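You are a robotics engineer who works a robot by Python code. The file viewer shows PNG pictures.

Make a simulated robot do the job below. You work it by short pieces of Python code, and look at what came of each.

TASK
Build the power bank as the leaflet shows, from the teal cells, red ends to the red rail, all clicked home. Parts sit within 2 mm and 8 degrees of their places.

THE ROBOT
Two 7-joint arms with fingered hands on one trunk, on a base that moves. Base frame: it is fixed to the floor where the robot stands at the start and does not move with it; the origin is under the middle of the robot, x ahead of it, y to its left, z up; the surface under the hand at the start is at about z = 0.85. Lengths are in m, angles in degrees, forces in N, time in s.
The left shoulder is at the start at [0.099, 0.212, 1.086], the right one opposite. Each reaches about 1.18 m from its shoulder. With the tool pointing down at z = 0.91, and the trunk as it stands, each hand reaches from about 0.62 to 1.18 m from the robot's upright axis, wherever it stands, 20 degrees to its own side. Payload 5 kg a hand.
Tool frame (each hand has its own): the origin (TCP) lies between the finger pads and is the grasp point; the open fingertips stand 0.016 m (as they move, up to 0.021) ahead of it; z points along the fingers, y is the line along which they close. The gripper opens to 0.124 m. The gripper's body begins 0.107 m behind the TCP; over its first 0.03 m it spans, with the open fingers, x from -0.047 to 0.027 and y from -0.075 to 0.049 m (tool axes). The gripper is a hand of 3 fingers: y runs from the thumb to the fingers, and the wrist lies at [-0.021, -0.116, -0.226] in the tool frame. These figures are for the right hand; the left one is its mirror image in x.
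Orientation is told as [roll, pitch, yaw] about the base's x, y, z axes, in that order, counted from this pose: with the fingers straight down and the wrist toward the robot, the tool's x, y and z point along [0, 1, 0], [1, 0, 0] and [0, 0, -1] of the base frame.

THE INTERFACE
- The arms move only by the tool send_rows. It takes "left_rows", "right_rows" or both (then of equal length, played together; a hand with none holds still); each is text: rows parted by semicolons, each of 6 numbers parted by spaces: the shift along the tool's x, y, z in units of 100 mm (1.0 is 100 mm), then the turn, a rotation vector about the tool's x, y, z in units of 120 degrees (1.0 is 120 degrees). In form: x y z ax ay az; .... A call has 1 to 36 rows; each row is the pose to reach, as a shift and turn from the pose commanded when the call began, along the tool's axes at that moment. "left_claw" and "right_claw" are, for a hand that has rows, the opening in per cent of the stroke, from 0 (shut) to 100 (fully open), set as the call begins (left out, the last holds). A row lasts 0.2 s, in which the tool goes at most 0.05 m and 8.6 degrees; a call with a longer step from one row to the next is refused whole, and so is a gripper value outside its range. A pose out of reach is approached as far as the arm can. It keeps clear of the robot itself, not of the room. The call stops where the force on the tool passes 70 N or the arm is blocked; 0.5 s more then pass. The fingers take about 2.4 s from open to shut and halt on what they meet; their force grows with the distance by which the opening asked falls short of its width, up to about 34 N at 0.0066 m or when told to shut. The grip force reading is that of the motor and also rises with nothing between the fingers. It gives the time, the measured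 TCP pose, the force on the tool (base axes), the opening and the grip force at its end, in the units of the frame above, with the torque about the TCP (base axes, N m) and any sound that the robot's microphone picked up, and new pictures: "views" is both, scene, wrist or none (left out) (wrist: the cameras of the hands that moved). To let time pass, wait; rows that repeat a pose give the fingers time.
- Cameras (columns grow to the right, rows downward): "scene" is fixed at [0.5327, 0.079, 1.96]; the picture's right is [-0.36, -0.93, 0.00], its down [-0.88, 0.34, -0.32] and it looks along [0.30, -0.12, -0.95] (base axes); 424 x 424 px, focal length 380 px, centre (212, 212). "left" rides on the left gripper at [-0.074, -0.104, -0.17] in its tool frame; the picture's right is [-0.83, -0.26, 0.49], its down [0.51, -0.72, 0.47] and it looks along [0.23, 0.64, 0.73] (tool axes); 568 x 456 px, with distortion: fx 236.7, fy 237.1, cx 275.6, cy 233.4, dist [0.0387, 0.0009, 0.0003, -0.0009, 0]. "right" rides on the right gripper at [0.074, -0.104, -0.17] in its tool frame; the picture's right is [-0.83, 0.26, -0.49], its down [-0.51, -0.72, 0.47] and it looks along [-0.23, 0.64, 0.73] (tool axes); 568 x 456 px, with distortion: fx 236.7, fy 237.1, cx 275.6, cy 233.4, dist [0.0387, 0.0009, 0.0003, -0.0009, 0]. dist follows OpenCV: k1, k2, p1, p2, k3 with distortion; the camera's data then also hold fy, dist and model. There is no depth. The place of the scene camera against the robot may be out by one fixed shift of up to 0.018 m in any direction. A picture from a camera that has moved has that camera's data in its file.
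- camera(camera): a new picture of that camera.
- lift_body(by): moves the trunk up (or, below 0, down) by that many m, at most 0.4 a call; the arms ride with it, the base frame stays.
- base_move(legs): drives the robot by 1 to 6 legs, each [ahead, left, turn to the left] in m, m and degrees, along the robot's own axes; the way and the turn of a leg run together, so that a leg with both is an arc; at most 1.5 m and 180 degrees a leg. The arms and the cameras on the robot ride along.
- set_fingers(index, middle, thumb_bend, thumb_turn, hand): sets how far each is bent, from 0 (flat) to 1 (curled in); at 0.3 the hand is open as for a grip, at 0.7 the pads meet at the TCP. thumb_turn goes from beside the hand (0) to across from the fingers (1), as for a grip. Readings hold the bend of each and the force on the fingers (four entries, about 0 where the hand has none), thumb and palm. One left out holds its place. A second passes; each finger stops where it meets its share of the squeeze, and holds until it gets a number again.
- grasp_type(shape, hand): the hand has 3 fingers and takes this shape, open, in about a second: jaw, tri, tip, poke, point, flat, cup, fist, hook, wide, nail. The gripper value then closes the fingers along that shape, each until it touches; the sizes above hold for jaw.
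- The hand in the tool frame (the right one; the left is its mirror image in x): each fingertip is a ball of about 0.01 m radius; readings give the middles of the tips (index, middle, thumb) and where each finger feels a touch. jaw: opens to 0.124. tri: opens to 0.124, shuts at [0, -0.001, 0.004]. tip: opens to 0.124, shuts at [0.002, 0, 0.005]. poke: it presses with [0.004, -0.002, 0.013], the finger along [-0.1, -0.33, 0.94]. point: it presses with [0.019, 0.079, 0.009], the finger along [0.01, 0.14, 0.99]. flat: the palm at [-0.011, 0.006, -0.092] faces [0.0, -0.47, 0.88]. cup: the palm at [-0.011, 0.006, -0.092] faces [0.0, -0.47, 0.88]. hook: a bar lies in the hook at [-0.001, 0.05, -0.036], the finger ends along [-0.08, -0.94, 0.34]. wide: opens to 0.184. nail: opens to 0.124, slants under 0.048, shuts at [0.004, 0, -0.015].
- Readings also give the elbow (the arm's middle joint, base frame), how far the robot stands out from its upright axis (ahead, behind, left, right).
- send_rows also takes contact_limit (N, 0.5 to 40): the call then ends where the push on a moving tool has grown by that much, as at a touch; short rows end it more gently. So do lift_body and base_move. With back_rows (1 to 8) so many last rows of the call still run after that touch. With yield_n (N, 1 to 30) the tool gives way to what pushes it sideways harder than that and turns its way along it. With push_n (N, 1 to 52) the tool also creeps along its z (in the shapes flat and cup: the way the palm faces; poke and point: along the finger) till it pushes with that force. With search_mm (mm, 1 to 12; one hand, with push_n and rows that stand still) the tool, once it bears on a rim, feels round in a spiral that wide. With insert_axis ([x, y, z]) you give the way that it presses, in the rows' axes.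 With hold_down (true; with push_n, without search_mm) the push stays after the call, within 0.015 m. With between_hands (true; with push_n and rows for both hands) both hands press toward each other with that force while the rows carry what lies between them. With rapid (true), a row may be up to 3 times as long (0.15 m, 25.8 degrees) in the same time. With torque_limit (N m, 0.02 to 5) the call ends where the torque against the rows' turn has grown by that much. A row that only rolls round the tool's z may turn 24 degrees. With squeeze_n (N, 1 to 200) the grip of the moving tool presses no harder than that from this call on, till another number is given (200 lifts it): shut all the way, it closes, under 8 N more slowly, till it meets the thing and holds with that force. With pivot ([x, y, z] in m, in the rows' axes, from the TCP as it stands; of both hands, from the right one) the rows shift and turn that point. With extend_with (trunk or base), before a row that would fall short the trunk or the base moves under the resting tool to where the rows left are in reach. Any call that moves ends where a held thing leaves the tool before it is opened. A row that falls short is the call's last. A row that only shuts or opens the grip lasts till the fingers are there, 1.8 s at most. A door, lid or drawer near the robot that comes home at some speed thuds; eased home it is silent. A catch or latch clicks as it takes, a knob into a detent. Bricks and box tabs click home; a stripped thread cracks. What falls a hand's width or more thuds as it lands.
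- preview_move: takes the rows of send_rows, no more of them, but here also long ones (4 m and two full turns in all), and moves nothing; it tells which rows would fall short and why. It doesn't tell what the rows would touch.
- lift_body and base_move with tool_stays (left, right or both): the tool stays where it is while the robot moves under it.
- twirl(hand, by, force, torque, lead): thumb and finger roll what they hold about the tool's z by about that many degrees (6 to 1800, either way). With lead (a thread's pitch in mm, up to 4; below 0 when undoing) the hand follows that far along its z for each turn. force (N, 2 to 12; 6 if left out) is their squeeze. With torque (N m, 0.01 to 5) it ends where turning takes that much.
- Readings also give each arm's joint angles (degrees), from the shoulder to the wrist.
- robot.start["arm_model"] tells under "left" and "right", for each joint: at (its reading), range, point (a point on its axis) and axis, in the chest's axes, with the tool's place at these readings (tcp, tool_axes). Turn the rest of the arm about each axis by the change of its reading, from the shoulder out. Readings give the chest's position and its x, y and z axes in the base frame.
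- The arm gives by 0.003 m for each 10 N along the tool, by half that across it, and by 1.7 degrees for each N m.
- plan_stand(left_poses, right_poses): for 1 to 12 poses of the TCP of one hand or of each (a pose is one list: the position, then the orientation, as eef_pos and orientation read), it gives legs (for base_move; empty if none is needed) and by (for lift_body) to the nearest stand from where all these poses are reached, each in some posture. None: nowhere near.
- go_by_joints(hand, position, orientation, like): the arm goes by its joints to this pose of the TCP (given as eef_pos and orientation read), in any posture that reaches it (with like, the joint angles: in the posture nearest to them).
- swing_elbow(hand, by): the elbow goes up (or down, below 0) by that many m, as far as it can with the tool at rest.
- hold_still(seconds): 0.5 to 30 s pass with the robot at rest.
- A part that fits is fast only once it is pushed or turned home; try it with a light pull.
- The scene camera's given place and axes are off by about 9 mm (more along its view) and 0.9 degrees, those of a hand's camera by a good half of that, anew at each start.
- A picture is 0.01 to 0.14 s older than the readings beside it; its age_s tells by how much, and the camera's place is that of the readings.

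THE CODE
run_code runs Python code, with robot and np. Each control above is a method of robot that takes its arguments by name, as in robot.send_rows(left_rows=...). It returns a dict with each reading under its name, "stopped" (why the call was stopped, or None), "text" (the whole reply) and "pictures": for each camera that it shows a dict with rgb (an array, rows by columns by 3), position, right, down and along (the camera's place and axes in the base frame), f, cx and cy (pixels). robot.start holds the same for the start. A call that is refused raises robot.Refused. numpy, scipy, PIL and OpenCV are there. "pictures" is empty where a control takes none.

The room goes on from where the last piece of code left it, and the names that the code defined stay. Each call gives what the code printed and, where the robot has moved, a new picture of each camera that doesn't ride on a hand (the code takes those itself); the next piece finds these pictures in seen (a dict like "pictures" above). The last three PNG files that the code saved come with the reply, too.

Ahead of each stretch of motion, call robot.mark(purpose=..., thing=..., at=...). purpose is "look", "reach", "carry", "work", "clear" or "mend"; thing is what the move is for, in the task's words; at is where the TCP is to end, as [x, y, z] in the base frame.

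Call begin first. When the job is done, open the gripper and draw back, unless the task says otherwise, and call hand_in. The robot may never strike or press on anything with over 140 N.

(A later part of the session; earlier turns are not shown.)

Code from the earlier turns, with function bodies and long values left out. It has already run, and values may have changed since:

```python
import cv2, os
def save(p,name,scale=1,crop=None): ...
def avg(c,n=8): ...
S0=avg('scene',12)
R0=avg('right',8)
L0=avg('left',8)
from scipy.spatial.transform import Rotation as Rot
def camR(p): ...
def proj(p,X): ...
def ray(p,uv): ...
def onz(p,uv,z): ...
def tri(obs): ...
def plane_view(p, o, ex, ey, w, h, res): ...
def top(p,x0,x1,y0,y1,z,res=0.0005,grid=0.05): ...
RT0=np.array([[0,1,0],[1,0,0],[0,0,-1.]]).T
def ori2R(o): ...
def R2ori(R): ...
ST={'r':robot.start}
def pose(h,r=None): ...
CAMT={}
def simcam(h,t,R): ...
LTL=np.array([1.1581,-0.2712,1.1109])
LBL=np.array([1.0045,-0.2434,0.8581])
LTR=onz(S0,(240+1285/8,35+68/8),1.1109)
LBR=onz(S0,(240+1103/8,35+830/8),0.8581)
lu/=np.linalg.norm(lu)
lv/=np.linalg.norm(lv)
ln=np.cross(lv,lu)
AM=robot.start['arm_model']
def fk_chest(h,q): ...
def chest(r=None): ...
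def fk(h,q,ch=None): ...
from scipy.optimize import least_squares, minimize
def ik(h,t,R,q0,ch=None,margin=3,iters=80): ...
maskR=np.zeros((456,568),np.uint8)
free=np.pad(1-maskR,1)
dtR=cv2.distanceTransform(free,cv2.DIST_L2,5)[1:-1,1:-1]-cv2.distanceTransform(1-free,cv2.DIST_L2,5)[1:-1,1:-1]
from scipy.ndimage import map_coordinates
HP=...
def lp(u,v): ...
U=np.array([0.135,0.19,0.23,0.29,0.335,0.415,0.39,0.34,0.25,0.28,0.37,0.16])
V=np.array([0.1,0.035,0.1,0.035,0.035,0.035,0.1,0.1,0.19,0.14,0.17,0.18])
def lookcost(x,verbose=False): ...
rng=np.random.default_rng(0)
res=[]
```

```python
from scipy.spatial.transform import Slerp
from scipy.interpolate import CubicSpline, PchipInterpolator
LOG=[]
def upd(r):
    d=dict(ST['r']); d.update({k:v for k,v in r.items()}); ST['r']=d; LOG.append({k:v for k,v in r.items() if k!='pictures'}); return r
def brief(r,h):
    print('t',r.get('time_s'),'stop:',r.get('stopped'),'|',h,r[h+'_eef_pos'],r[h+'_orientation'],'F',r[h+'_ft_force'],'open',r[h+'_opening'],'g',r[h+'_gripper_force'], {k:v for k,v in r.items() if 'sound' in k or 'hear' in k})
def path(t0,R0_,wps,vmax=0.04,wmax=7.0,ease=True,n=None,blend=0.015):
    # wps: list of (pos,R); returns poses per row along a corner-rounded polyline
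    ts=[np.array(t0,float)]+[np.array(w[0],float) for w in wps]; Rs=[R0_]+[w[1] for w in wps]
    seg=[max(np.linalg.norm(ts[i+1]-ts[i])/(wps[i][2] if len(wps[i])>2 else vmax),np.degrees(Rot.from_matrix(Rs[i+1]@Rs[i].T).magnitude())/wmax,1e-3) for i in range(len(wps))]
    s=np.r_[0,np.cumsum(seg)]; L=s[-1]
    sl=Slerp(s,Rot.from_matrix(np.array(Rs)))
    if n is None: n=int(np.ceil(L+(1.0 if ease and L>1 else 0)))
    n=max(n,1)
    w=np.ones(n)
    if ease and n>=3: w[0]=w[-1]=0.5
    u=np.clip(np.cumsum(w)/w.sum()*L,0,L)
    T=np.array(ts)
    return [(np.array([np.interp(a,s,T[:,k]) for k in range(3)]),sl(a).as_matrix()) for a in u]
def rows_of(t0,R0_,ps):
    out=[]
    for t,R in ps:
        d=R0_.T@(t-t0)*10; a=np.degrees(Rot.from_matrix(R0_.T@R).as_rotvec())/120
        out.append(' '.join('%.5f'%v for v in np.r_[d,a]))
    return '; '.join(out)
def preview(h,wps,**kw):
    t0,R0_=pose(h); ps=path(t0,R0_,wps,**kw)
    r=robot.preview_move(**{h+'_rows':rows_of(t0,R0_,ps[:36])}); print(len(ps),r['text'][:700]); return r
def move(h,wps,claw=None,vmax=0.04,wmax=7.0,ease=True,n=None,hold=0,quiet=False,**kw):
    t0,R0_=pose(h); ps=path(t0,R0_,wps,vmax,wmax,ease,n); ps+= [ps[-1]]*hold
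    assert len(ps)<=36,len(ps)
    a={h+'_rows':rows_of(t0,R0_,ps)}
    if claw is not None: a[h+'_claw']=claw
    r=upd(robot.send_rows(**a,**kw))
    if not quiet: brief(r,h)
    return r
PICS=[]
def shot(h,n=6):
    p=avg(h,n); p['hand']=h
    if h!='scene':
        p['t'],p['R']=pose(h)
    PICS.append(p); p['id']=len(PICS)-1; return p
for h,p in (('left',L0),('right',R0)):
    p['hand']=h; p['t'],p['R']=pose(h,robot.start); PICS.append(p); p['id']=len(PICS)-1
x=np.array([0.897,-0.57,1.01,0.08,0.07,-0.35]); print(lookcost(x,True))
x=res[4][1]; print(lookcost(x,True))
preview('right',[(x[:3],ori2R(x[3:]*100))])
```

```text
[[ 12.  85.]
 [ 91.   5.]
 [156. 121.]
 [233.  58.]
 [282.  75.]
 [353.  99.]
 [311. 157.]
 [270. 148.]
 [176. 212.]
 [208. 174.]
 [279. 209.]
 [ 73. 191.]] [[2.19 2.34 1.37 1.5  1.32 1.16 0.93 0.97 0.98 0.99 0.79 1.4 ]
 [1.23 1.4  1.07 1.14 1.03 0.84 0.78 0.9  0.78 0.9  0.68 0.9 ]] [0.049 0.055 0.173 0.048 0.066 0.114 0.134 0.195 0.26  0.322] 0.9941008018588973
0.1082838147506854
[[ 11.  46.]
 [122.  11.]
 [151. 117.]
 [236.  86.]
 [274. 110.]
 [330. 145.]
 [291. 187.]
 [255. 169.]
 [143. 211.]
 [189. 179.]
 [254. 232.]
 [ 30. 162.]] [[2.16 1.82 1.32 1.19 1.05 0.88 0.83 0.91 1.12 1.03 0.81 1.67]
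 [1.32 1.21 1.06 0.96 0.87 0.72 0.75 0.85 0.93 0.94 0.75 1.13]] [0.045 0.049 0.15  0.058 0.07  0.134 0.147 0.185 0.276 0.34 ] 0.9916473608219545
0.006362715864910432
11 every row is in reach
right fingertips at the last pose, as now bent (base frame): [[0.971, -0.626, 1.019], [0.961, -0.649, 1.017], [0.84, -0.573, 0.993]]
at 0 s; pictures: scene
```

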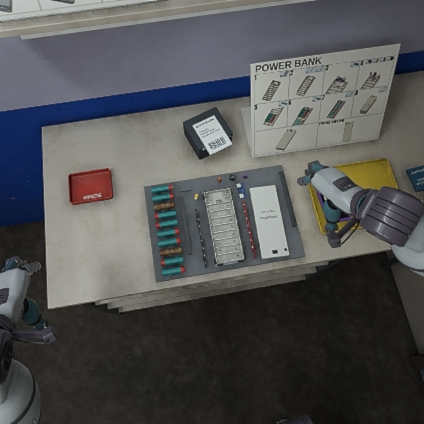

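```python
x=res[0][1]
pv=preview('right',[(x[:3],ori2R(x[3:]*100))])
if 'every row is in reach' not in pv['text']: x=res[4][1]
robot.mark(purpose='look',thing='the leaflet',at=[float(v) for v in x[:3]])
r=move('right',[(x[:3],ori2R(x[3:]*100))])
print(r['text'])
R1=shot('right',16)
save(R1,'r.png',2)
save(plane_view(R1,LTL,lu,lv,0.43,0.3,0.0003),'r2.png')
```

```text
10 every row is in reach
right fingertips at the last pose, as now bent (base frame): [[0.942, -0.572, 0.98], [0.924, -0.588, 0.973], [0.841, -0.491, 1.043]]
t 2.5 stop: None | right [0.8881, -0.5386, 1.0132] [15.1, 26.6, -42.6] F [0.7, 0.1, 0.5] open 0.1236 g 0.1 {}
time_s: 2.5
left_eef_pos: [0.7541, 0.4016, 1.1005]
left_orientation: [0.0, 0.0, 0.1]
left_ft_force: [-0.1, 0.0, 0.3]
left_torque: [-0.04, -0.01, 0.01]
left_opening: 0.1235
left_gripper_force: 0.0
left_shape: jaw
left_bend: [0.3, 0.3, 0.3, 0.97]
left_finger forces: [0.1, 0.0, 0.0, 0.0, 0.0, 0.0]
left_fingertips: [[-0.0093, 0.0713, 0.0041], [0.0158, 0.0714, 0.0051], [0.0003, -0.0722, 0.002]]
left_joint angles: [98.9, 46.2, -14.9, 103.6, 53.6, -113.2, 21.9]
left_elbow: [0.416, 0.5506, 0.9672]
right_eef_pos: [0.8881, -0.5386, 1.0132]
right_orientation: [15.1, 26.6, -42.6]
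right_ft_force: [0.7, 0.1, 0.5]
right_torque: [0.0, -0.01, -0.01]
right_opening: 0.1236
right_gripper_force: 0.1
right_shape: jaw
right_bend: [0.3, 0.3, 0.3, 0.97]
right_finger forces: [0.1, 0.0, 0.0, 0.0, 0.1, 0.0]
right_fingertips: [[0.0091, 0.0708, 0.0035], [-0.0163, 0.072, 0.0048], [0.0004, -0.0727, 0.0011]]
right_joint angles: [118.5, 50.0, -48.3, 58.4, -114.0, 100.3, -128.5]
right_elbow: [0.4265, -0.5583, 1.0669]
right joints allow a turn about the tool's z of: [60.0, -40.0]
trunk travel left (down, up): [-0.275, 0.288]
robot x, y, heading: [-0.0015, -0.0017, 0.0]
stands out: [0.956, 0.297, 0.645, 0.666]
chest position: [0.0831, 0.0013, 1.0995]
chest axes: [[0.8083, 0.0, -0.5887], [0.0, 1.0, -0.0001], [0.5887, 0.0001, 0.8083]]
at 2 s; pictures: scene, r.png, r2.png
```

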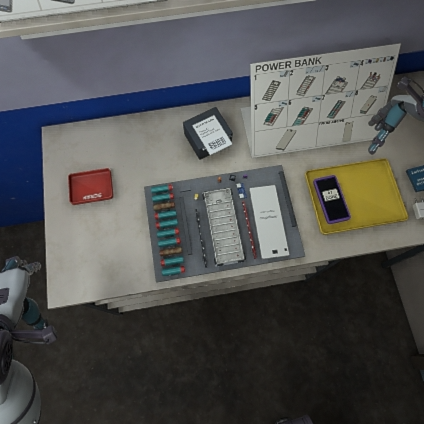

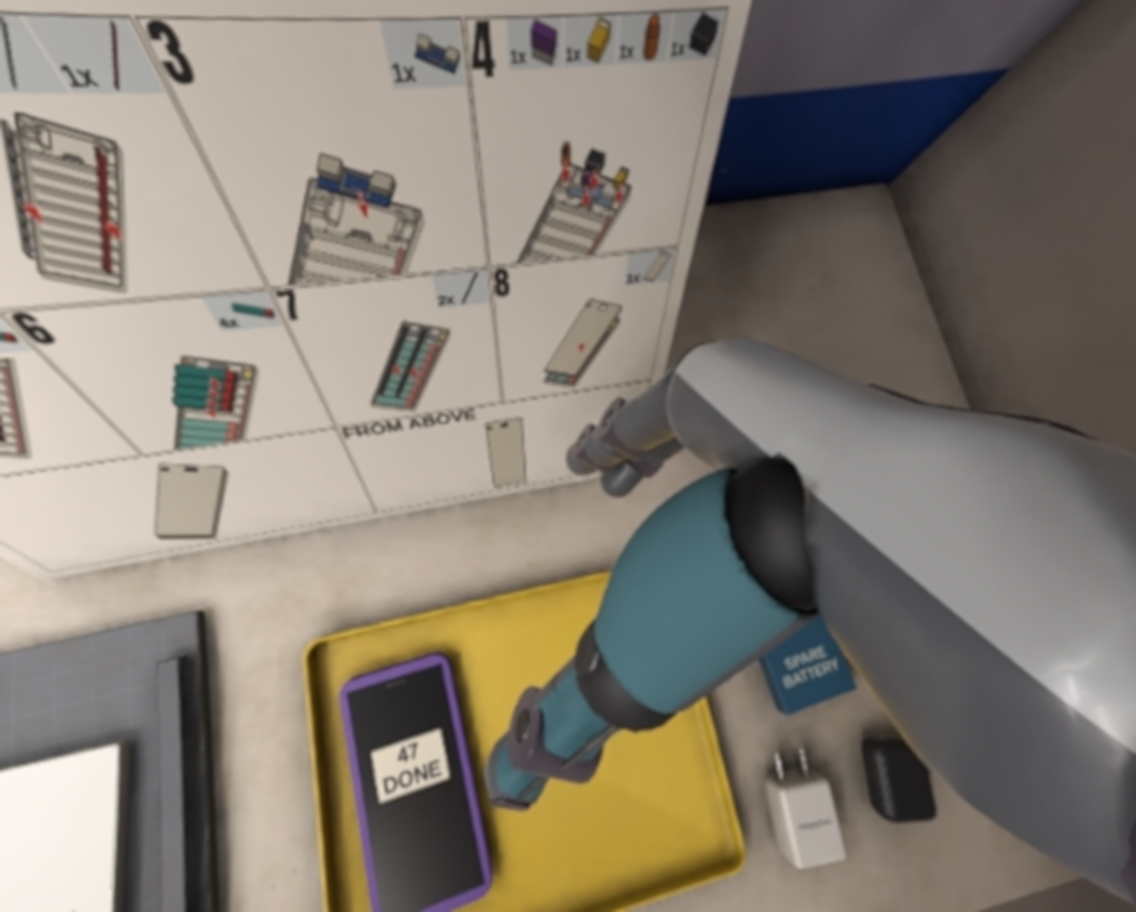

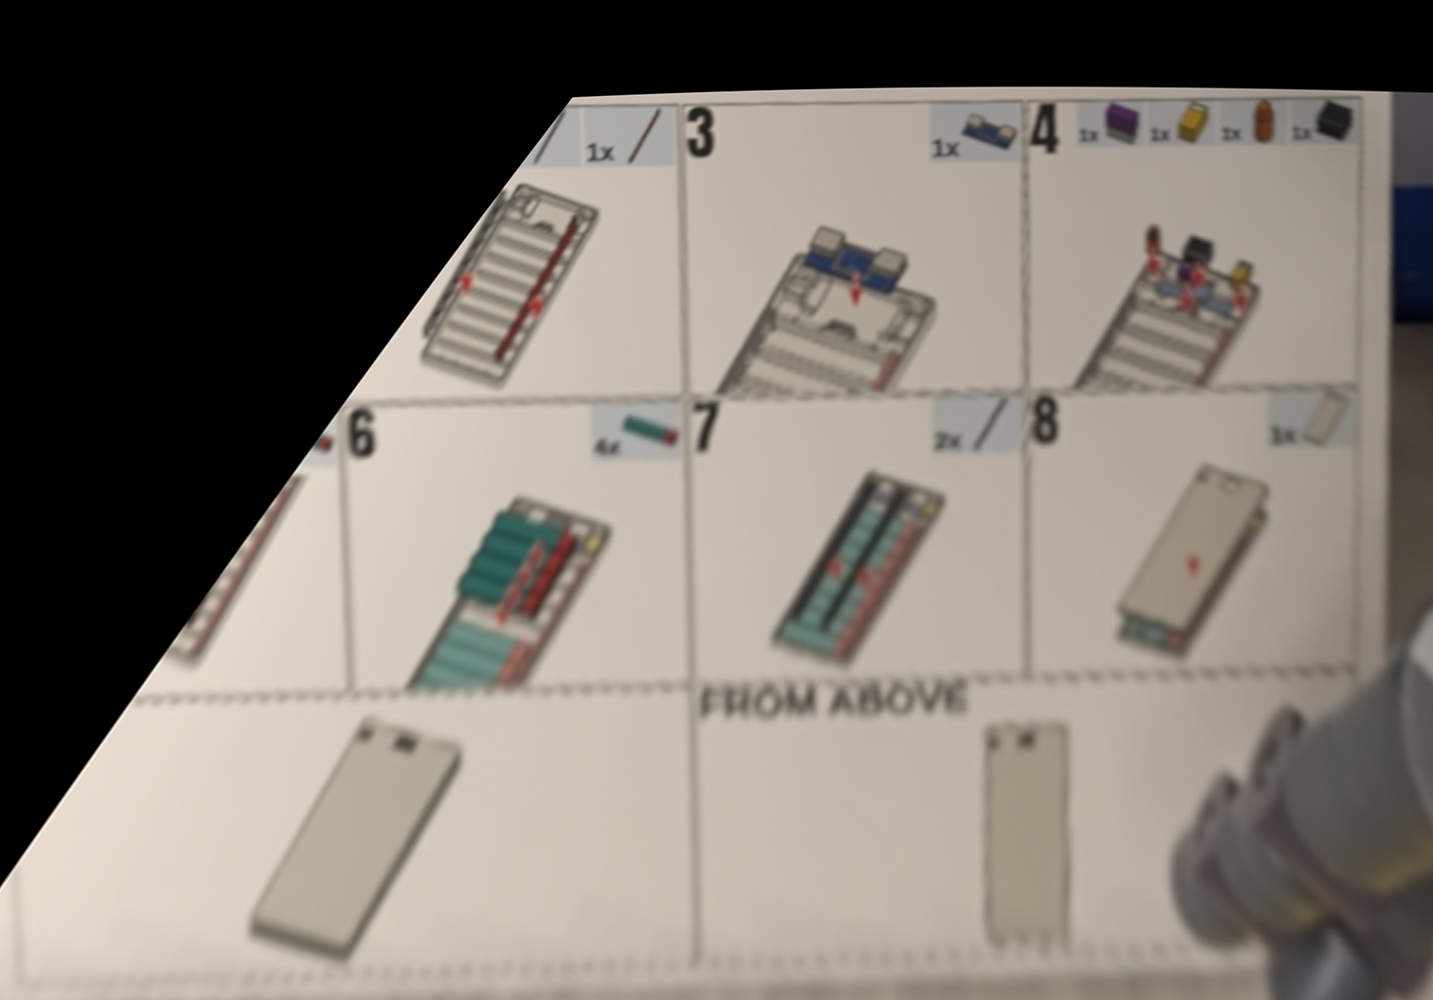

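```python
def deconv(p,sig=1.0,k=0.004):
    im=p['f32'].astype(np.float64); im=np.pad(im,((16,16),(16,16),(0,0)),'reflect')
    fy=np.fft.fftfreq(im.shape[0])[:,None]; fx=np.fft.fftfreq(im.shape[1])[None]
    H=np.exp(-2*np.pi**2*sig**2*(fx**2+fy**2)); W=H/(H*H+k)*(1+k)
    o=np.real(np.fft.ifft2(np.fft.fft2(im,axes=(0,1))*W[...,None],axes=(0,1)))[16:-16,16:-16]
    q=dict(p); q['rgb']=np.clip(o+.5,0,255).astype(np.uint8); return q
R1=shot('right',40)
D=deconv(R1,1.0,0.003)
save(plane_view(D,lp(0.31,0.025),lu,lv,0.11,0.1,0.0001),'r.png')
save(plane_view(D,lp(0.205,0.025),lu,lv,0.11,0.1,0.0001),'r2.png')
save(np.hstack([plane_view(D,lp(0.115,0.04),lu,lv,0.08,0.085,0.0001),plane_view(D,lp(0.22,0.12),lu,lv,0.08,0.085,0.0001)]),'r3.png')
```

```text
at 2 s; pictures: r.png, r2.png, r3.png
```

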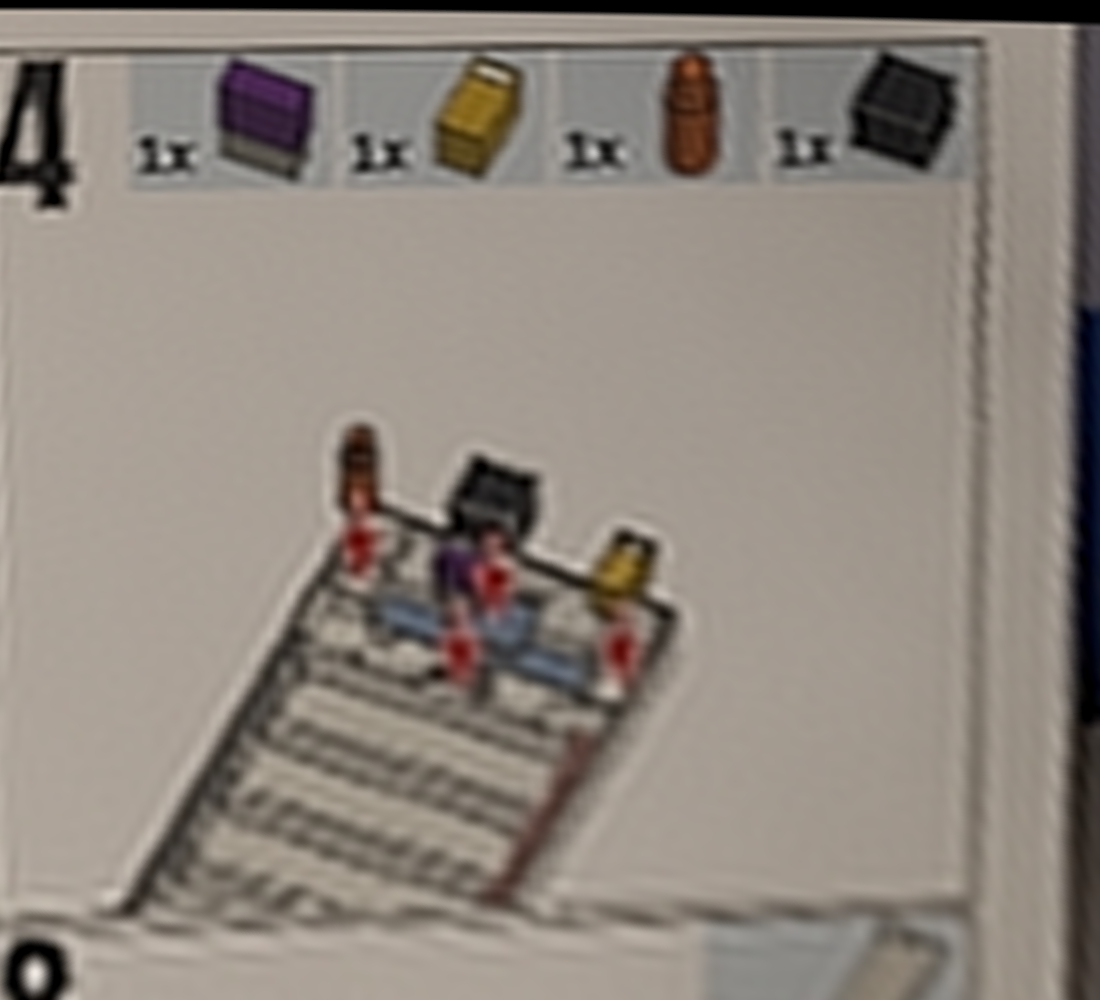

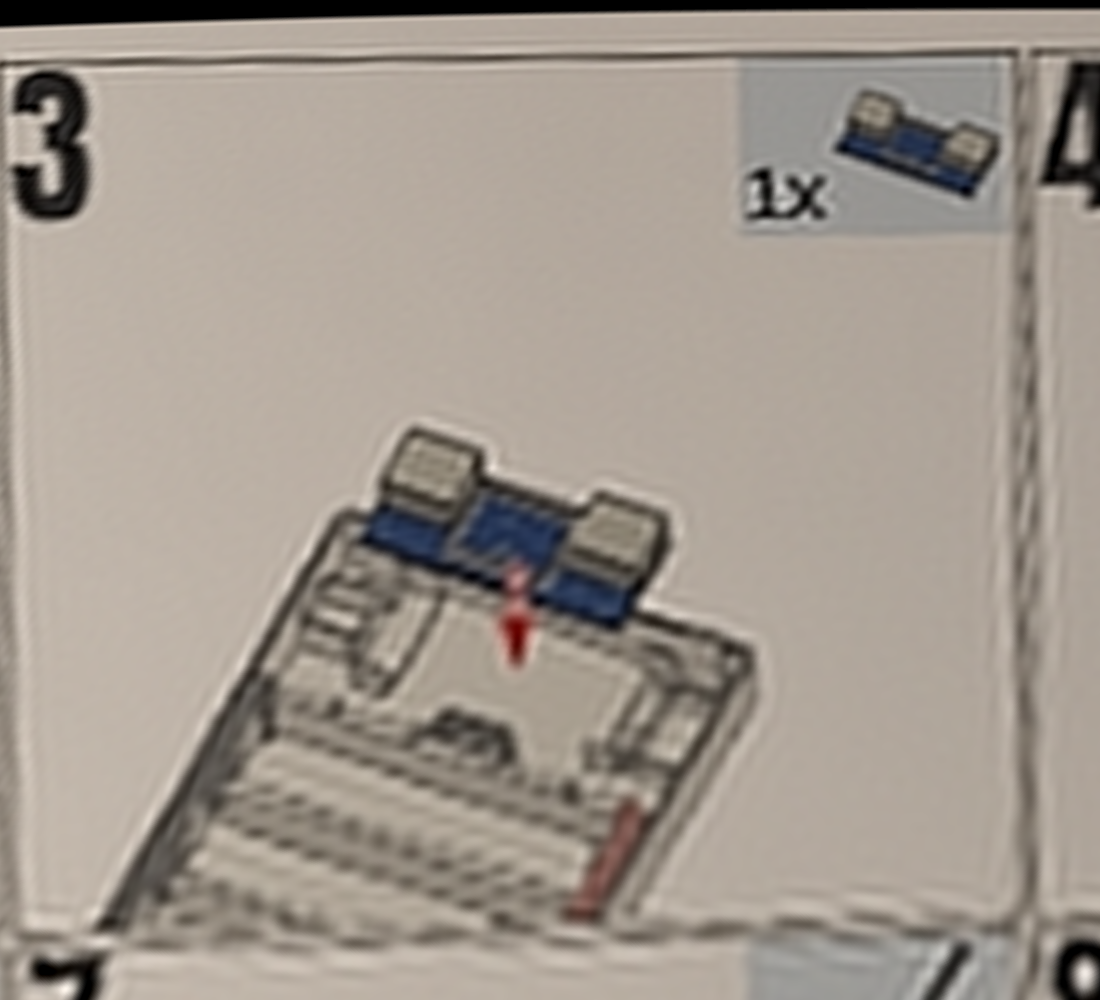

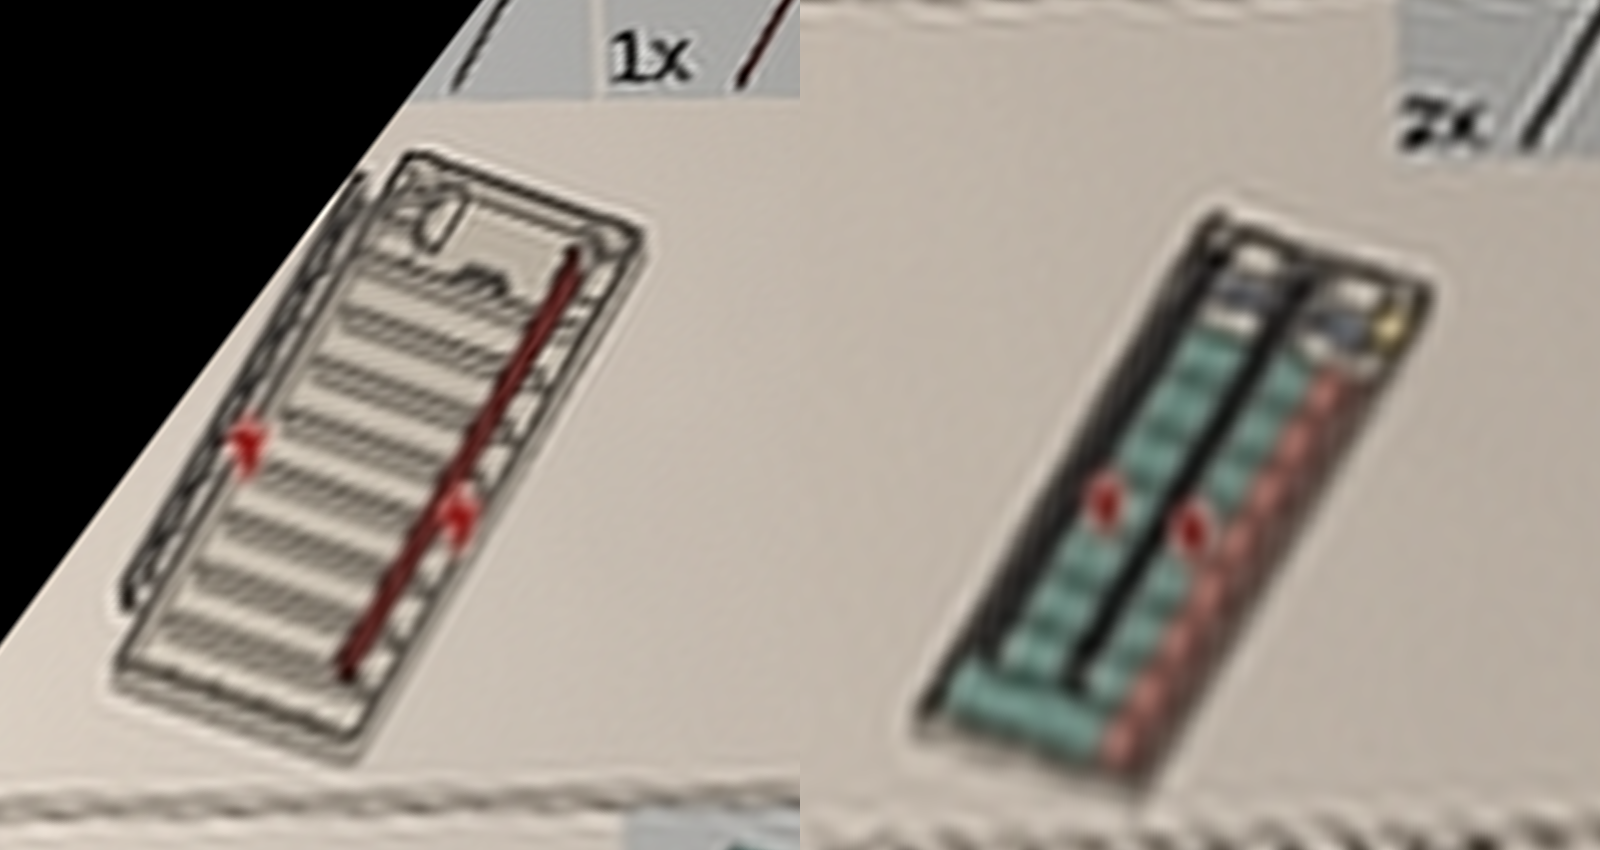

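```python
save(np.hstack([plane_view(D,lp(0.115,0.135),lu,lv,0.08,0.08,0.0001),plane_view(D,lp(0.32,0.13),lu,lv,0.08,0.08,0.0001)]),'r.png')
save(np.hstack([plane_view(D,lp(0.065,0.21),lu,lv,0.08,0.085,0.0001),plane_view(D,lp(0.27,0.21),lu,lv,0.08,0.085,0.0001)]),'r2.png')
D0=deconv(R0,1.0,0.008)
save(D0,'r3.png',9,(115,140,260,260))
```

```text
at 2 s; pictures: r.png, r2.png, r3.png
```

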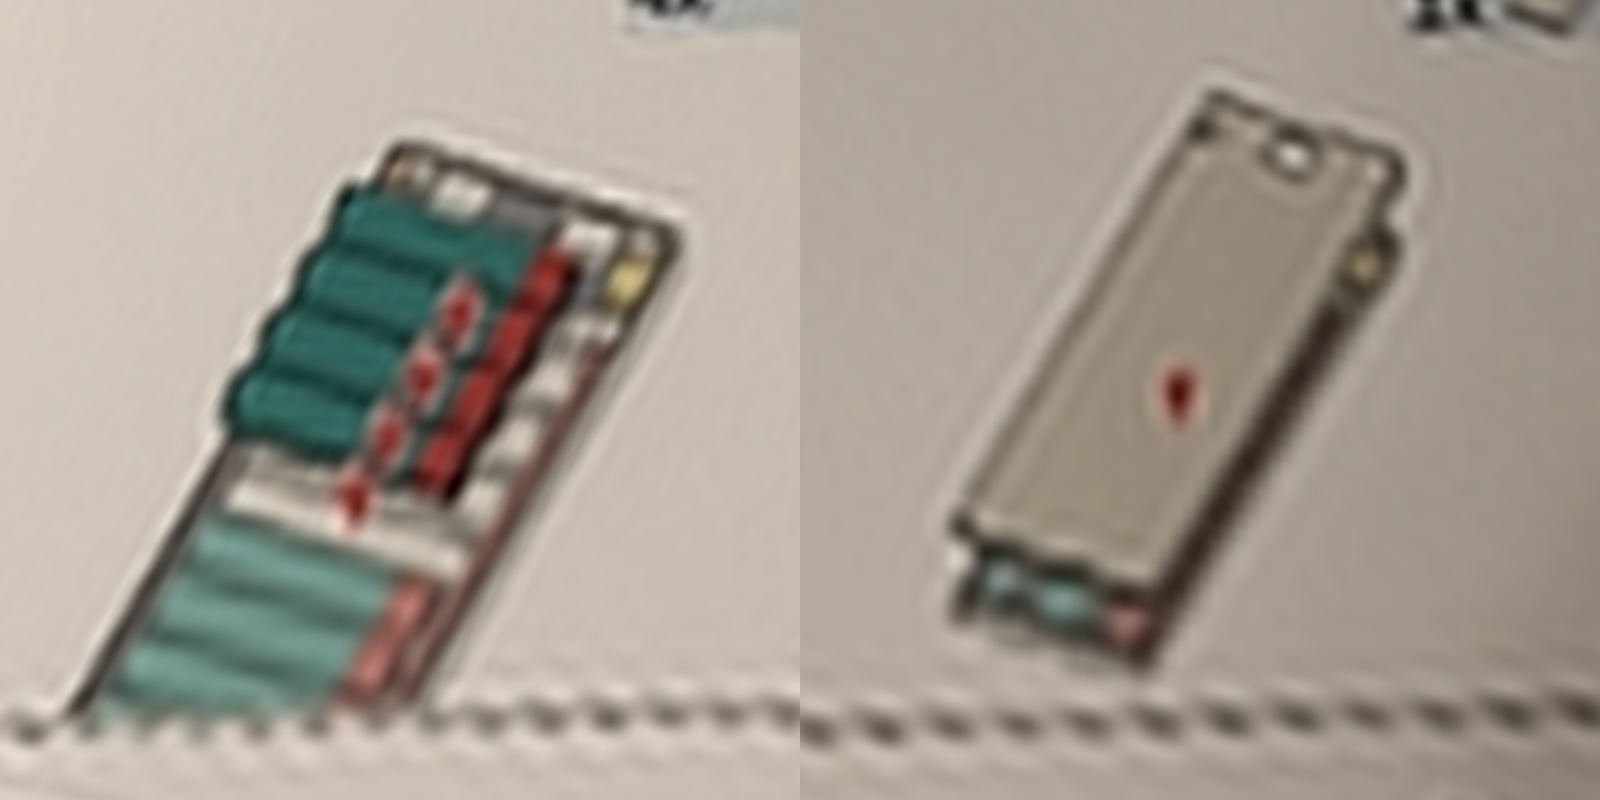

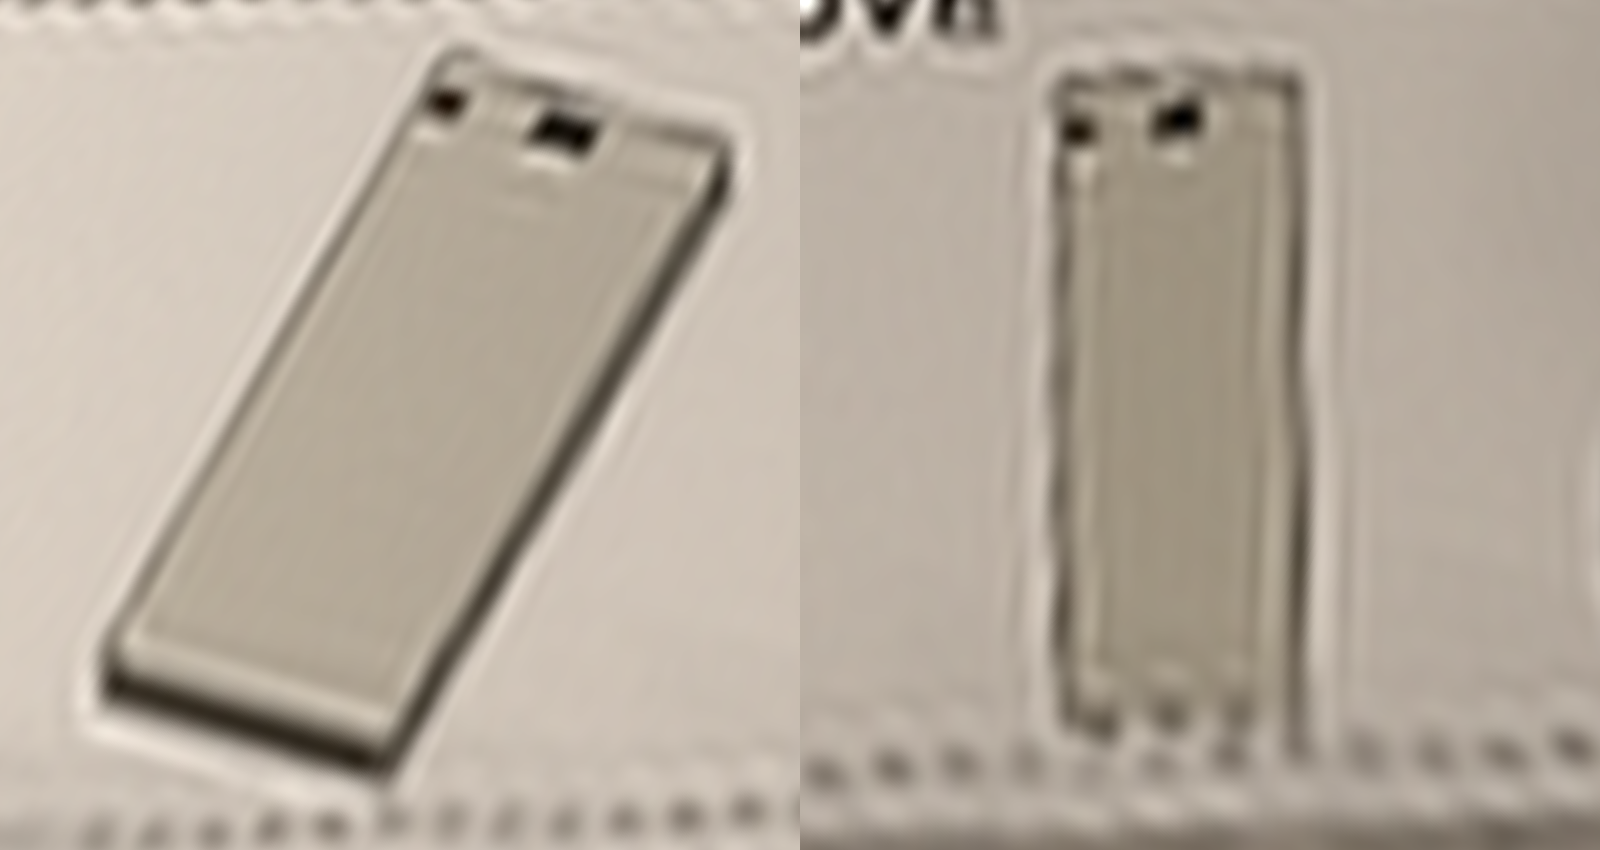

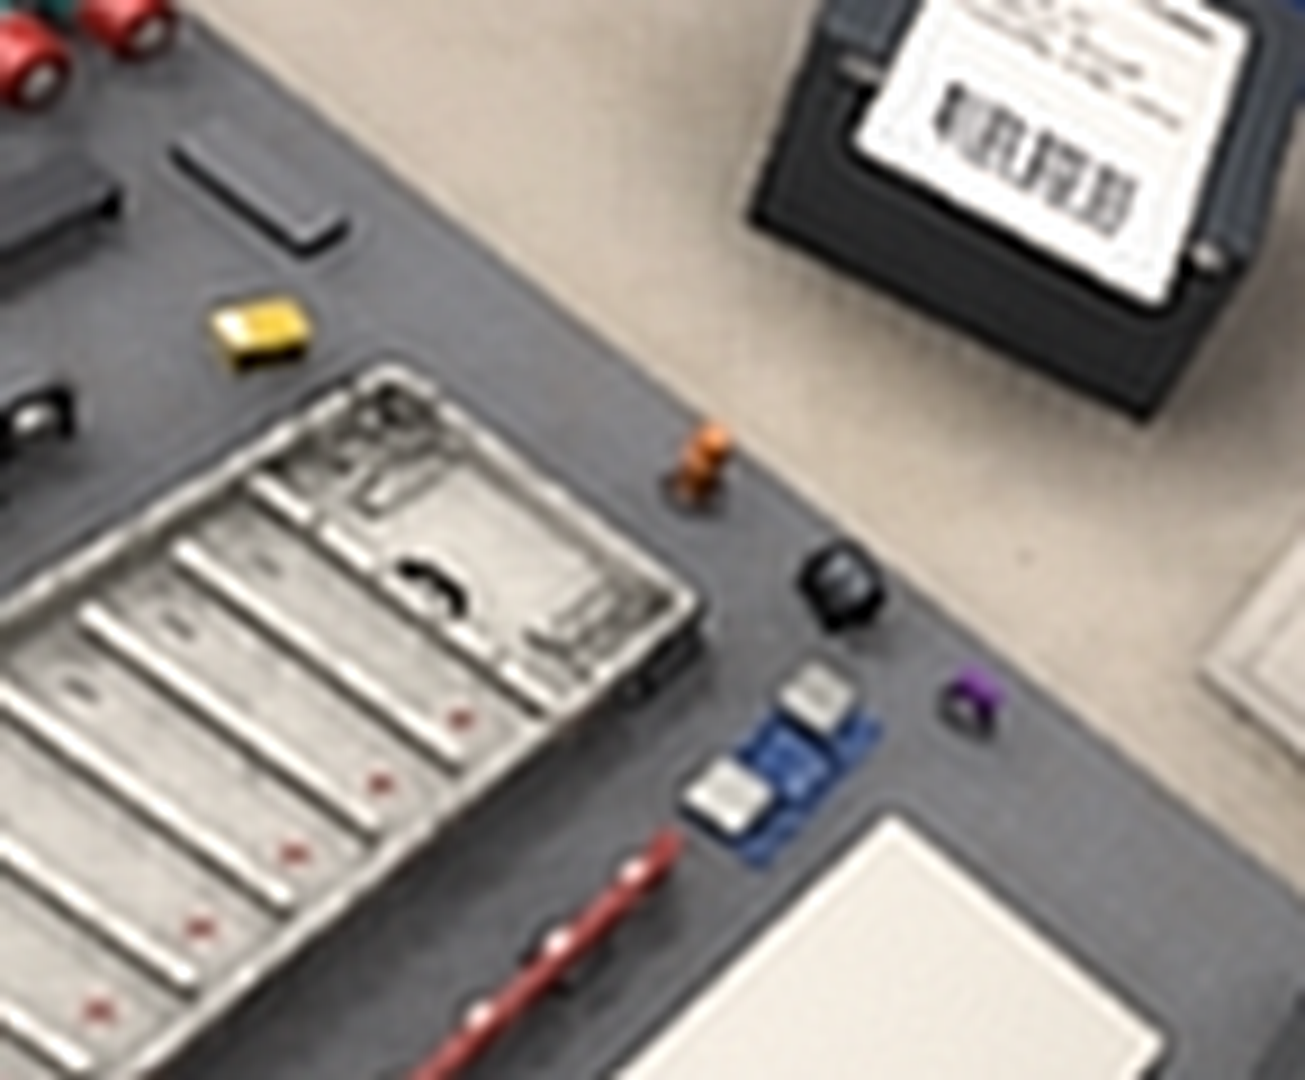

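```python
YM=-10.5
def down(yaw): return ori2R([0,0,yaw+YM])
def sweep(h,t,ch=None,nseed=6):
    out=[]; rg=np.array(AM[h]['range']); rng=np.random.default_rng(1)
    for yaw in range(-180,180,30):
        sols=[]
        for s in range(nseed):
            q0=robot.start[h+'_joint angles'] if s==0 else np.r_[[140,45,-80,70]+rng.normal(size=4)*25,rng.uniform(rg[4:,0],rg[4:,1])]
            q,e=ik(h,np.array(t),down(yaw),q0,ch,iters=50)
            if e<1e-3: sols.append(q)
        out.append((yaw,sols))
    return out
import time
t0=time.time()
for h,t in (('left',(0.87,0.09,0.87)),('left',(0.83,-0.07,0.87)),('right',(0.87,0.09,0.87)),('right',(0.83,-0.07,0.87))):
    print(h,t)
    for yaw,s in sweep(h,t):
        print('  ',yaw,len(s),[np.round(q).astype(int).tolist() for q in s[:3]])
print(time.time()-t0)
```

```text
left (0.87, 0.09, 0.87)
   -180 1 [[141, 0, -144, 37, -29, 111, 12]]
   -150 4 [[130, 11, -101, 38, 128, -112, -130], [141, 4, -144, 38, -15, 104, 38], [132, 11, -108, 38, -46, 110, 49]]
   -120 3 [[112, 16, -52, 50, 95, -112, -93], [133, 20, -105, 50, -41, 92, 77], [146, 11, -144, 50, -6, 86, 62]]
   -90 5 [[101, 18, -34, 65, 80, -104, -64], [141, 27, -119, 65, -31, 66, 100], [130, 30, -96, 66, 129, -74, -71]]
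   -60 4 [[95, 22, -31, 80, 70, -93, -34], [120, 37, -79, 80, 102, -64, -32], [119, 37, -77, 80, 101, -65, -32]]
   -30 3 [[91, 23, -32, 91, 52, -89, -3], [88, 18, -24, 91, 46, -94, -7], [106, 36, -58, 91, 68, -72, 7]]
   0 5 [[91, 23, -36, 97, 34, -94, 28], [163, 23, -144, 97, -97, 30, -112], [114, 37, -72, 97, 54, -76, 47]]
   30 6 [[93, 19, -41, 96, 20, -107, 55], [122, 33, -83, 96, -130, 89, -99], [163, 16, -144, 96, -98, 48, -81]]
   60 4 [[116, 25, -74, 89, 43, -112, 100], [82, -20, -2, 89, -48, -109, 36], [145, 22, -117, 89, 74, -87, 116]]
   90 5 [[132, 19, -99, 77, 71, -111, 133], [155, 6, -139, 77, -76, 84, -46], [132, 19, -99, 77, 71, -112, 133]]
   120 2 [[138, 11, -113, 62, 96, -112, 155], [148, 4, -135, 62, 115, -99, 152]]
   150 4 [[145, 0, -141, 47, 134, -107, 169], [141, 4, -128, 47, -58, 112, -7], [145, -1, -142, 47, -45, 107, -11]]
left (0.83, -0.07, 0.87)
   -180 1 [[140, -11, -139, 34, -25, 111, 22]]
   -150 3 [[123, 2, -81, 41, 114, -112, -114], [143, -6, -144, 41, -7, 98, 46], [130, 2, -100, 41, -48, 106, 61]]
   -120 3 [[107, 3, -42, 55, 84, -111, -81], [132, 12, -101, 55, -43, 85, 89], [149, 1, -144, 55, 1, 77, 68]]
   -90 4 [[100, 9, -39, 71, 77, -98, -52], [141, 18, -117, 71, -33, 57, 111], [142, 17, -118, 71, -31, 56, 110]]
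   -60 4 [[95, 12, -38, 84, 63, -90, -22], [122, 27, -83, 84, 96, -59, -16], [123, 27, -84, 84, 96, -58, -16]]
   -30 3 [[93, 13, -41, 93, 45, -89, 10], [86, 3, -27, 93, 32, -98, -1], [102, 21, -56, 93, 55, -80, 18]]
   0 5 [[94, 12, -46, 97, 28, -98, 40], [165, 5, -144, 97, -95, 30, -95], [112, 22, -71, 97, 47, -85, 57]]
   30 6 [[102, 11, -57, 93, 25, -110, 72], [133, 18, -98, 93, -120, 87, -83], [166, -2, -144, 93, -87, 48, -73]]
   60 2 [[124, 11, -87, 84, 55, -111, 115], [146, 7, -116, 84, 81, -90, 124]]
   90 5 [[135, 3, -103, 71, 80, -112, 142], [151, -5, -131, 71, -72, 92, -39], [135, 3, -102, 71, 80, -112, 142]]
   120 3 [[139, -5, -116, 55, 106, -112, 162], [149, -12, -139, 55, 128, -101, 156], [143, -7, -125, 55, 114, -107, 160]]
   150 3 [[141, -11, -133, 41, -45, 112, -1], [143, -13, -140, 41, -38, 110, -3], [141, -11, -133, 41, -45, 112, -1]]
right (0.87, 0.09, 0.87)
   -180 0 []
   -150 0 []
   -120 0 []
   -90 4 [[136, -9, -114, 45, -83, 112, -32], [138, -10, -119, 45, 101, -110, 148], [138, -10, -119, 45, -78, 110, -32]]
   -60 5 [[130, 1, -96, 64, -112, 111, -51], [130, 1, -95, 64, 67, -112, 128], [145, -4, -123, 64, -84, 94, -49]]
   -30 4 [[116, 8, -75, 78, -140, 110, -82], [157, -4, -137, 78, 98, -67, 114], [143, 6, -113, 78, 76, -86, 113]]
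   0 6 [[110, 13, -67, 87, -144, 97, -110], [163, -2, -144, 87, -86, 42, -85], [111, 14, -68, 87, 37, -96, 71]]
   30 5 [[108, 18, -63, 88, -134, 82, -139], [162, 5, -143, 88, -84, 25, -117], [149, 16, -122, 88, 79, -44, 62]]
   60 4 [[123, 24, -85, 83, -100, 57, -169], [90, -1, -24, 83, -145, 95, 167], [137, 23, -105, 83, 94, -44, 12]]
   90 4 [[131, 20, -98, 71, 118, -55, -37], [120, 20, -79, 71, 101, -65, -33], [142, 17, -118, 71, 141, -45, -47]]
   120 4 [[102, -6, -20, 54, 57, -110, -71], [141, 8, -125, 54, 161, -67, -86], [121, 12, -77, 54, 114, -82, -69]]
   150 4 [[133, -2, -116, 31, -29, 96, 70], [121, -2, -68, 31, -75, 107, 79], [139, -6, -141, 31, -4, 94, 63]]
right (0.83, -0.07, 0.87)
   -180 1 [[138, 12, -119, 51, -38, 105, 44]]
   -150 3 [[141, 7, -124, 53, -47, 110, 17], [147, 1, -144, 53, -31, 104, 9], [139, 8, -120, 53, -50, 112, 19]]
   -120 6 [[141, 9, -119, 62, -66, 112, -4], [142, 8, -122, 62, -64, 110, -5], [150, 2, -140, 62, 132, -101, 169]]
   -90 3 [[139, 14, -110, 75, -88, 112, -24], [143, 13, -116, 75, -83, 107, -25], [157, 1, -144, 75, -59, 89, -31]]
   -60 5 [[132, 22, -98, 88, -111, 111, -48], [132, 22, -98, 88, 70, -111, 132], [150, 15, -124, 88, -91, 92, -44]]
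   -30 6 [[113, 27, -71, 98, -138, 112, -84], [78, -20, -6, 98, -44, -110, 29], [157, 18, -132, 98, 81, -71, 117]]
   0 5 [[105, 31, -61, 103, -140, 97, -114], [166, 18, -144, 103, -103, 44, -81], [110, 33, -68, 103, 43, -94, 70]]
   30 5 [[102, 35, -57, 102, -128, 82, -144], [164, 24, -144, 102, -98, 27, -117], [162, 27, -140, 102, 80, -30, 62]]
   60 3 [[85, 15, -21, 95, -132, 99, 167], [137, 41, -105, 95, 95, -45, 4], [161, 28, -142, 95, -48, 22, 166]]
   90 4 [[130, 38, -95, 84, 116, -58, -41], [119, 38, -79, 84, 106, -66, -37], [148, 33, -124, 84, 142, -45, -54]]
   120 4 [[97, 15, -29, 71, 78, -112, -66], [147, 25, -127, 71, 158, -66, -90], [121, 31, -79, 71, 118, -83, -70]]
   150 4 [[139, 20, -117, 59, -32, 90, 70], [115, 20, -65, 59, -72, 109, 85], [148, 13, -139, 59, -12, 85, 59]]
10.618316173553467
at 2 s; pictures: none, as the robot has not moved
```

```python
def P6(x,y,z,yaw): return [x,y,z,0,0,((yaw+YM+180)%360)-180]
print(robot.plan_stand(left_poses=[P6(0.92,0.08,0.88,180),P6(0.78,0.11,0.88,180),P6(1.01,0.065,0.88,0),P6(0.73,-0.05,0.88,0),P6(0.8,-0.2,0.88,90),P6(0.83,-0.07,0.88,-90),P6(0.96,-0.19,0.88,0),P6(0.95,-0.03,0.88,-150)])['text'])
def pv_long(h,wps):
    t0,R0_=pose(h); r=robot.preview_move(**{h+'_rows':rows_of(t0,R0_,wps)}); print(r['text'][:900])
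pv_long('left',[(np.array([0.9,0.09,0.95]),down(y)) for y in (0,-45,-90,-135,-160,-179)]+[(np.array([0.9,0.09,0.87]),down(-179))])
pv_long('left',[(np.array([0.9,0.09,0.95]),down(y)) for y in (0,45,90,120,150,179)])
pv_long('left',[(np.array([0.8,-0.2,0.95]),down(y)) for y in (0,45,90)]+[(np.array([0.8,-0.2,0.87]),down(90))])
```

```text
legs: [[0.3, 0.075, 0.0]]
by: 0.0
left hand would fall short: row 5, 6, 7 (row 5: joint 6 at its end (1 is at the shoulder); short by 0.0 m and 21.0 degrees; no clear posture reaches the last pose from here; it does with the base 0.1 m ahead and 0.0 to the left; it does with the tool turned by [-5.0, -30.0, 0.0] degrees about the base axes; with extend_with the robot looks for a place from which the rows are in reach)
left fingertips at the last pose, as now bent (base frame): [[0.83, 0.111, 0.865], [0.826, 0.086, 0.864], [0.97, 0.078, 0.867]]
left hand would fall short: row 6 (row 6: joint 3, 6 at its end (1 is at the shoulder); short by 0.001 m and 29.0 degrees; no clear posture reaches the last pose from here; it does with the base 0.1 m ahead and 0.0 to the left; it does with the tool turned by [-6.0, -29.0, 0.0] degrees about the base axes; with extend_with the robot looks for a place from which the rows are in reach)
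left fingertips at the last pose, as now bent (base frame): [[0.831, 0.113, 0.945], [0.826, 0.089, 0.944], [0.97, 0.076, 0.947]]
every row is in reach
left fingertips at the last pose, as now bent (base frame): [[0.82, -0.132, 0.866], [0.796, -0.127, 0.865], [0.785, -0.271, 0.868]]
at 2 s; pictures: scene
```

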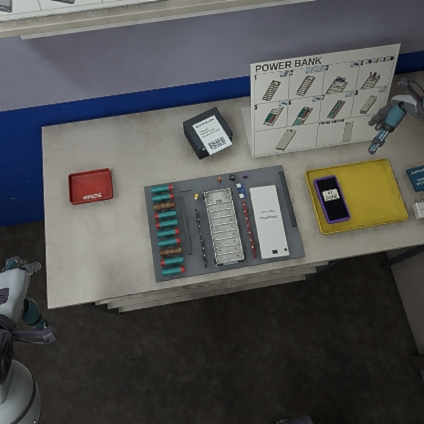

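```python
def stand(dx,dy,dz,head,pitch=36.1,cx=0.0836):
    Rz=Rot.from_euler('z',head,degrees=True).as_matrix()
    return np.array([dx,dy,0])+Rz@np.array([cx,0,1.0989+dz]), Rz@Rot.from_euler('y',pitch,degrees=True).as_matrix()
def follow(h,poses,q,ch,margin=10):
    out=[]
    for t,R in poses:
        q,e=ik(h,np.array(t),R,q,ch,margin=margin,iters=60); out.append((q.copy(),e))
    return out
tests=[((0.92,0.08,0.87),range(0,-181,-30)),((0.78,0.11,0.87),range(0,-181,-30)),((0.73,-0.05,0.87),range(0,-91,-30)),((0.8,-0.2,0.87),range(-90,91,30)),((1.01,0.065,0.87),[0]),((0.94,-0.12,0.87),range(0,-181,-30))]
for st in [(0.1,0,0,-10),(0.2,0,0,-10),(0.1,-0.05,0.2,-10),(0.2,-0.05,0.2,-10),(0.25,-0.05,0.25,-10),(0.2,-0.05,0.2,-10,20),(0.25,-0.1,0.25,-10,15)]:
    ch=stand(*st); print(st)
    for t,ys in tests:
        o=follow('left',[(t,down(y)) for y in ys],[120,35,-75,90,55,-76,40],ch)
        print('   ',t,'maxerr %.3f'%max(e for q,e in o),np.round(o[0][0]).astype(int),np.round(o[-1][0]).astype(int))
save(np.clip(S0['f32'][280:]*3.5,0,255).astype(np.uint8),'s.png',3)
```

```text
(0.1, 0, 0, -10)
    (0.92, 0.08, 0.87) maxerr 0.000 [113  55 -72 111  55 -77  56] [ 145   25 -127   66  136 -105 -150]
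    (0.78, 0.11, 0.87) maxerr 0.000 [111  66 -72 133  55 -82  66] [ 139   44 -107   97  127 -105 -128]
    (0.73, -0.05, 0.87) maxerr 0.000 [113  43 -75 133  50 -97  82] [113  49 -73 115 102 -67 -28]
    (0.8, -0.2, 0.87) maxerr 0.000 [114  29 -73  96  97 -69 -27] [ 152    0 -123   86  110  -98  162]
    (1.01, 0.065, 0.87) maxerr 0.000 [114  47 -73  96  56 -74  48] [114  47 -73  96  56 -74  48]
    (0.94, -0.12, 0.87) maxerr 0.008 [116  32 -76  99  50 -84  64] [ 143    1 -137   44  154 -105 -152]
(0.2, 0, 0, -10)
    (0.92, 0.08, 0.87) maxerr 0.000 [112  60 -72 126  54 -82  65] [ 140   38 -110   88  128 -105 -132]
    (0.78, 0.11, 0.87) maxerr 0.070 [108  64 -65 134  64 -89  65] [ 130   51  -94  113  125 -105 -115]
    (0.73, -0.05, 0.87) maxerr 0.062 [ 117   36  -78  134   59 -105   90] [105  51 -65 130  95 -69 -16]
    (0.8, -0.2, 0.87) maxerr 0.033 [114  32 -74 111  92 -66 -14] [ 160   -5 -128   94  122  -91  162]
    (1.01, 0.065, 0.87) maxerr 0.000 [113  53 -73 113  54 -79  58] [113  53 -73 113  54 -79  58]
    (0.94, -0.12, 0.87) maxerr 0.000 [115  34 -76 114  49 -91  74] [ 135   16 -105   69  132 -105 -127]
(0.1, -0.05, 0.2, -10)
    (0.92, 0.08, 0.87) maxerr 0.000 [ 98  58 -78 107  41 -60  58] [ 119   32 -102   62  110 -105 -150]
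    (0.78, 0.11, 0.87) maxerr 0.000 [ 94  70 -81 127  33 -63  69] [ 110   48  -91   93  105 -104 -133]
    (0.73, -0.05, 0.87) maxerr 0.000 [ 96  51 -85 130  27 -82  82] [113  54 -98 112 101 -45 -43]
    (0.8, -0.2, 0.87) maxerr 0.025 [103  34 -81  95  93 -57 -38] [ 123    9 -110   84   81 -105  162]
    (1.01, 0.065, 0.87) maxerr 0.000 [101  50 -77  92  46 -57  50] [101  50 -77  92  46 -57  50]
    (0.94, -0.12, 0.87) maxerr 0.000 [102  36 -81  97  37 -70  67] [ 119    8 -108   39  119 -105 -150]
(0.2, -0.05, 0.2, -10)
    (0.92, 0.08, 0.87) maxerr 0.000 [ 96  64 -80 122  35 -64  68] [ 112   42  -92   85  106 -105 -136]
    (0.78, 0.11, 0.87) maxerr 0.036 [ 89  73 -81 134  31 -64  72] [ 107   54  -90  109  105 -100 -124]
    (0.73, -0.05, 0.87) maxerr 0.047 [ 92  47 -85 134  26 -90  85] [109  58 -98 126  87 -44 -29]
    (0.8, -0.2, 0.87) maxerr 0.078 [102  38 -84 110  84 -53 -24] [ 124    9 -111   92   86 -105  162]
    (1.01, 0.065, 0.87) maxerr 0.000 [ 98  57 -79 108  40 -62  60] [ 98  57 -79 108  40 -62  60]
    (0.94, -0.12, 0.87) maxerr 0.000 [100  40 -83 112  32 -77  76] [ 114   20  -93   69  110 -103 -130]
(0.25, -0.05, 0.25, -10)
    (0.92, 0.08, 0.87) maxerr 0.000 [ 90  65 -83 125  26 -63  74] [ 112   44  -98   91  106  -97 -133]
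    (0.78, 0.11, 0.87) maxerr 0.049 [ 82  73 -84 134  20 -61  78] [ 107   55  -97  114  102  -93 -122]
    (0.73, -0.05, 0.87) maxerr 0.055 [ 86  45 -91 134  16 -91  89] [ 115   56 -114  129   76  -33  -20]
    (0.8, -0.2, 0.87) maxerr 0.100 [ 99  38 -89 113  76 -49 -19] [ 116   11 -108   94   80 -105  162]
    (1.01, 0.065, 0.87) maxerr 0.000 [ 94  59 -81 113  33 -60  67] [ 94  59 -81 113  33 -60  67]
    (0.94, -0.12, 0.87) maxerr 0.000 [ 96  40 -86 116  26 -78  80] [ 114   22 -101   76  112  -95 -128]
(0.2, -0.05, 0.2, -10, 20)
    (0.92, 0.08, 0.87) maxerr 0.000 [ 85  64 -87 122  35 -62  71] [  99   42  -97   85  108 -102 -136]
    (0.78, 0.11, 0.87) maxerr 0.036 [ 79  73 -89 134  30 -62  75] [  96   54  -97  109  107  -97 -125]
    (0.73, -0.05, 0.87) maxerr 0.047 [ 81  47 -92 134  27 -88  89] [ 103   57 -109  126   89  -38  -29]
    (0.8, -0.2, 0.87) maxerr 0.079 [ 90  38 -90 110  85 -49 -24] [ 107   10 -111   92   86 -105  162]
    (1.01, 0.065, 0.87) maxerr 0.000 [ 87  58 -86 108  40 -59  64] [ 87  58 -86 108  40 -59  64]
    (0.94, -0.12, 0.87) maxerr 0.000 [ 89  40 -89 112  34 -75  79] [  99   20  -97   69  112 -101 -131]
(0.25, -0.1, 0.25, -10, 15)
    (0.92, 0.08, 0.87) maxerr 0.000 [ 76  71 -93 125  26 -56  75] [  94   48 -105   92  107  -94 -138]
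    (0.78, 0.11, 0.87) maxerr 0.042 [ 69  81 -96 134  17 -51  80] [  88   60 -102  114  101  -91 -127]
    (0.73, -0.05, 0.87) maxerr 0.070 [ 70  52 -98 134  16 -81  92] [ 105   60 -129  130   82  -26  -28]
    (0.8, -0.2, 0.87) maxerr 0.100 [ 82  44 -96 116  79 -43 -22] [  92   19 -106  102   75 -105  162]
    (1.01, 0.065, 0.87) maxerr 0.000 [ 79  64 -90 113  34 -54  68] [ 79  64 -90 113  34 -54  68]
    (0.94, -0.12, 0.87) maxerr 0.000 [ 80  46 -94 118  27 -73  84] [  96   27 -107   80  115  -91 -130]
at 2 s; pictures: s.png
```

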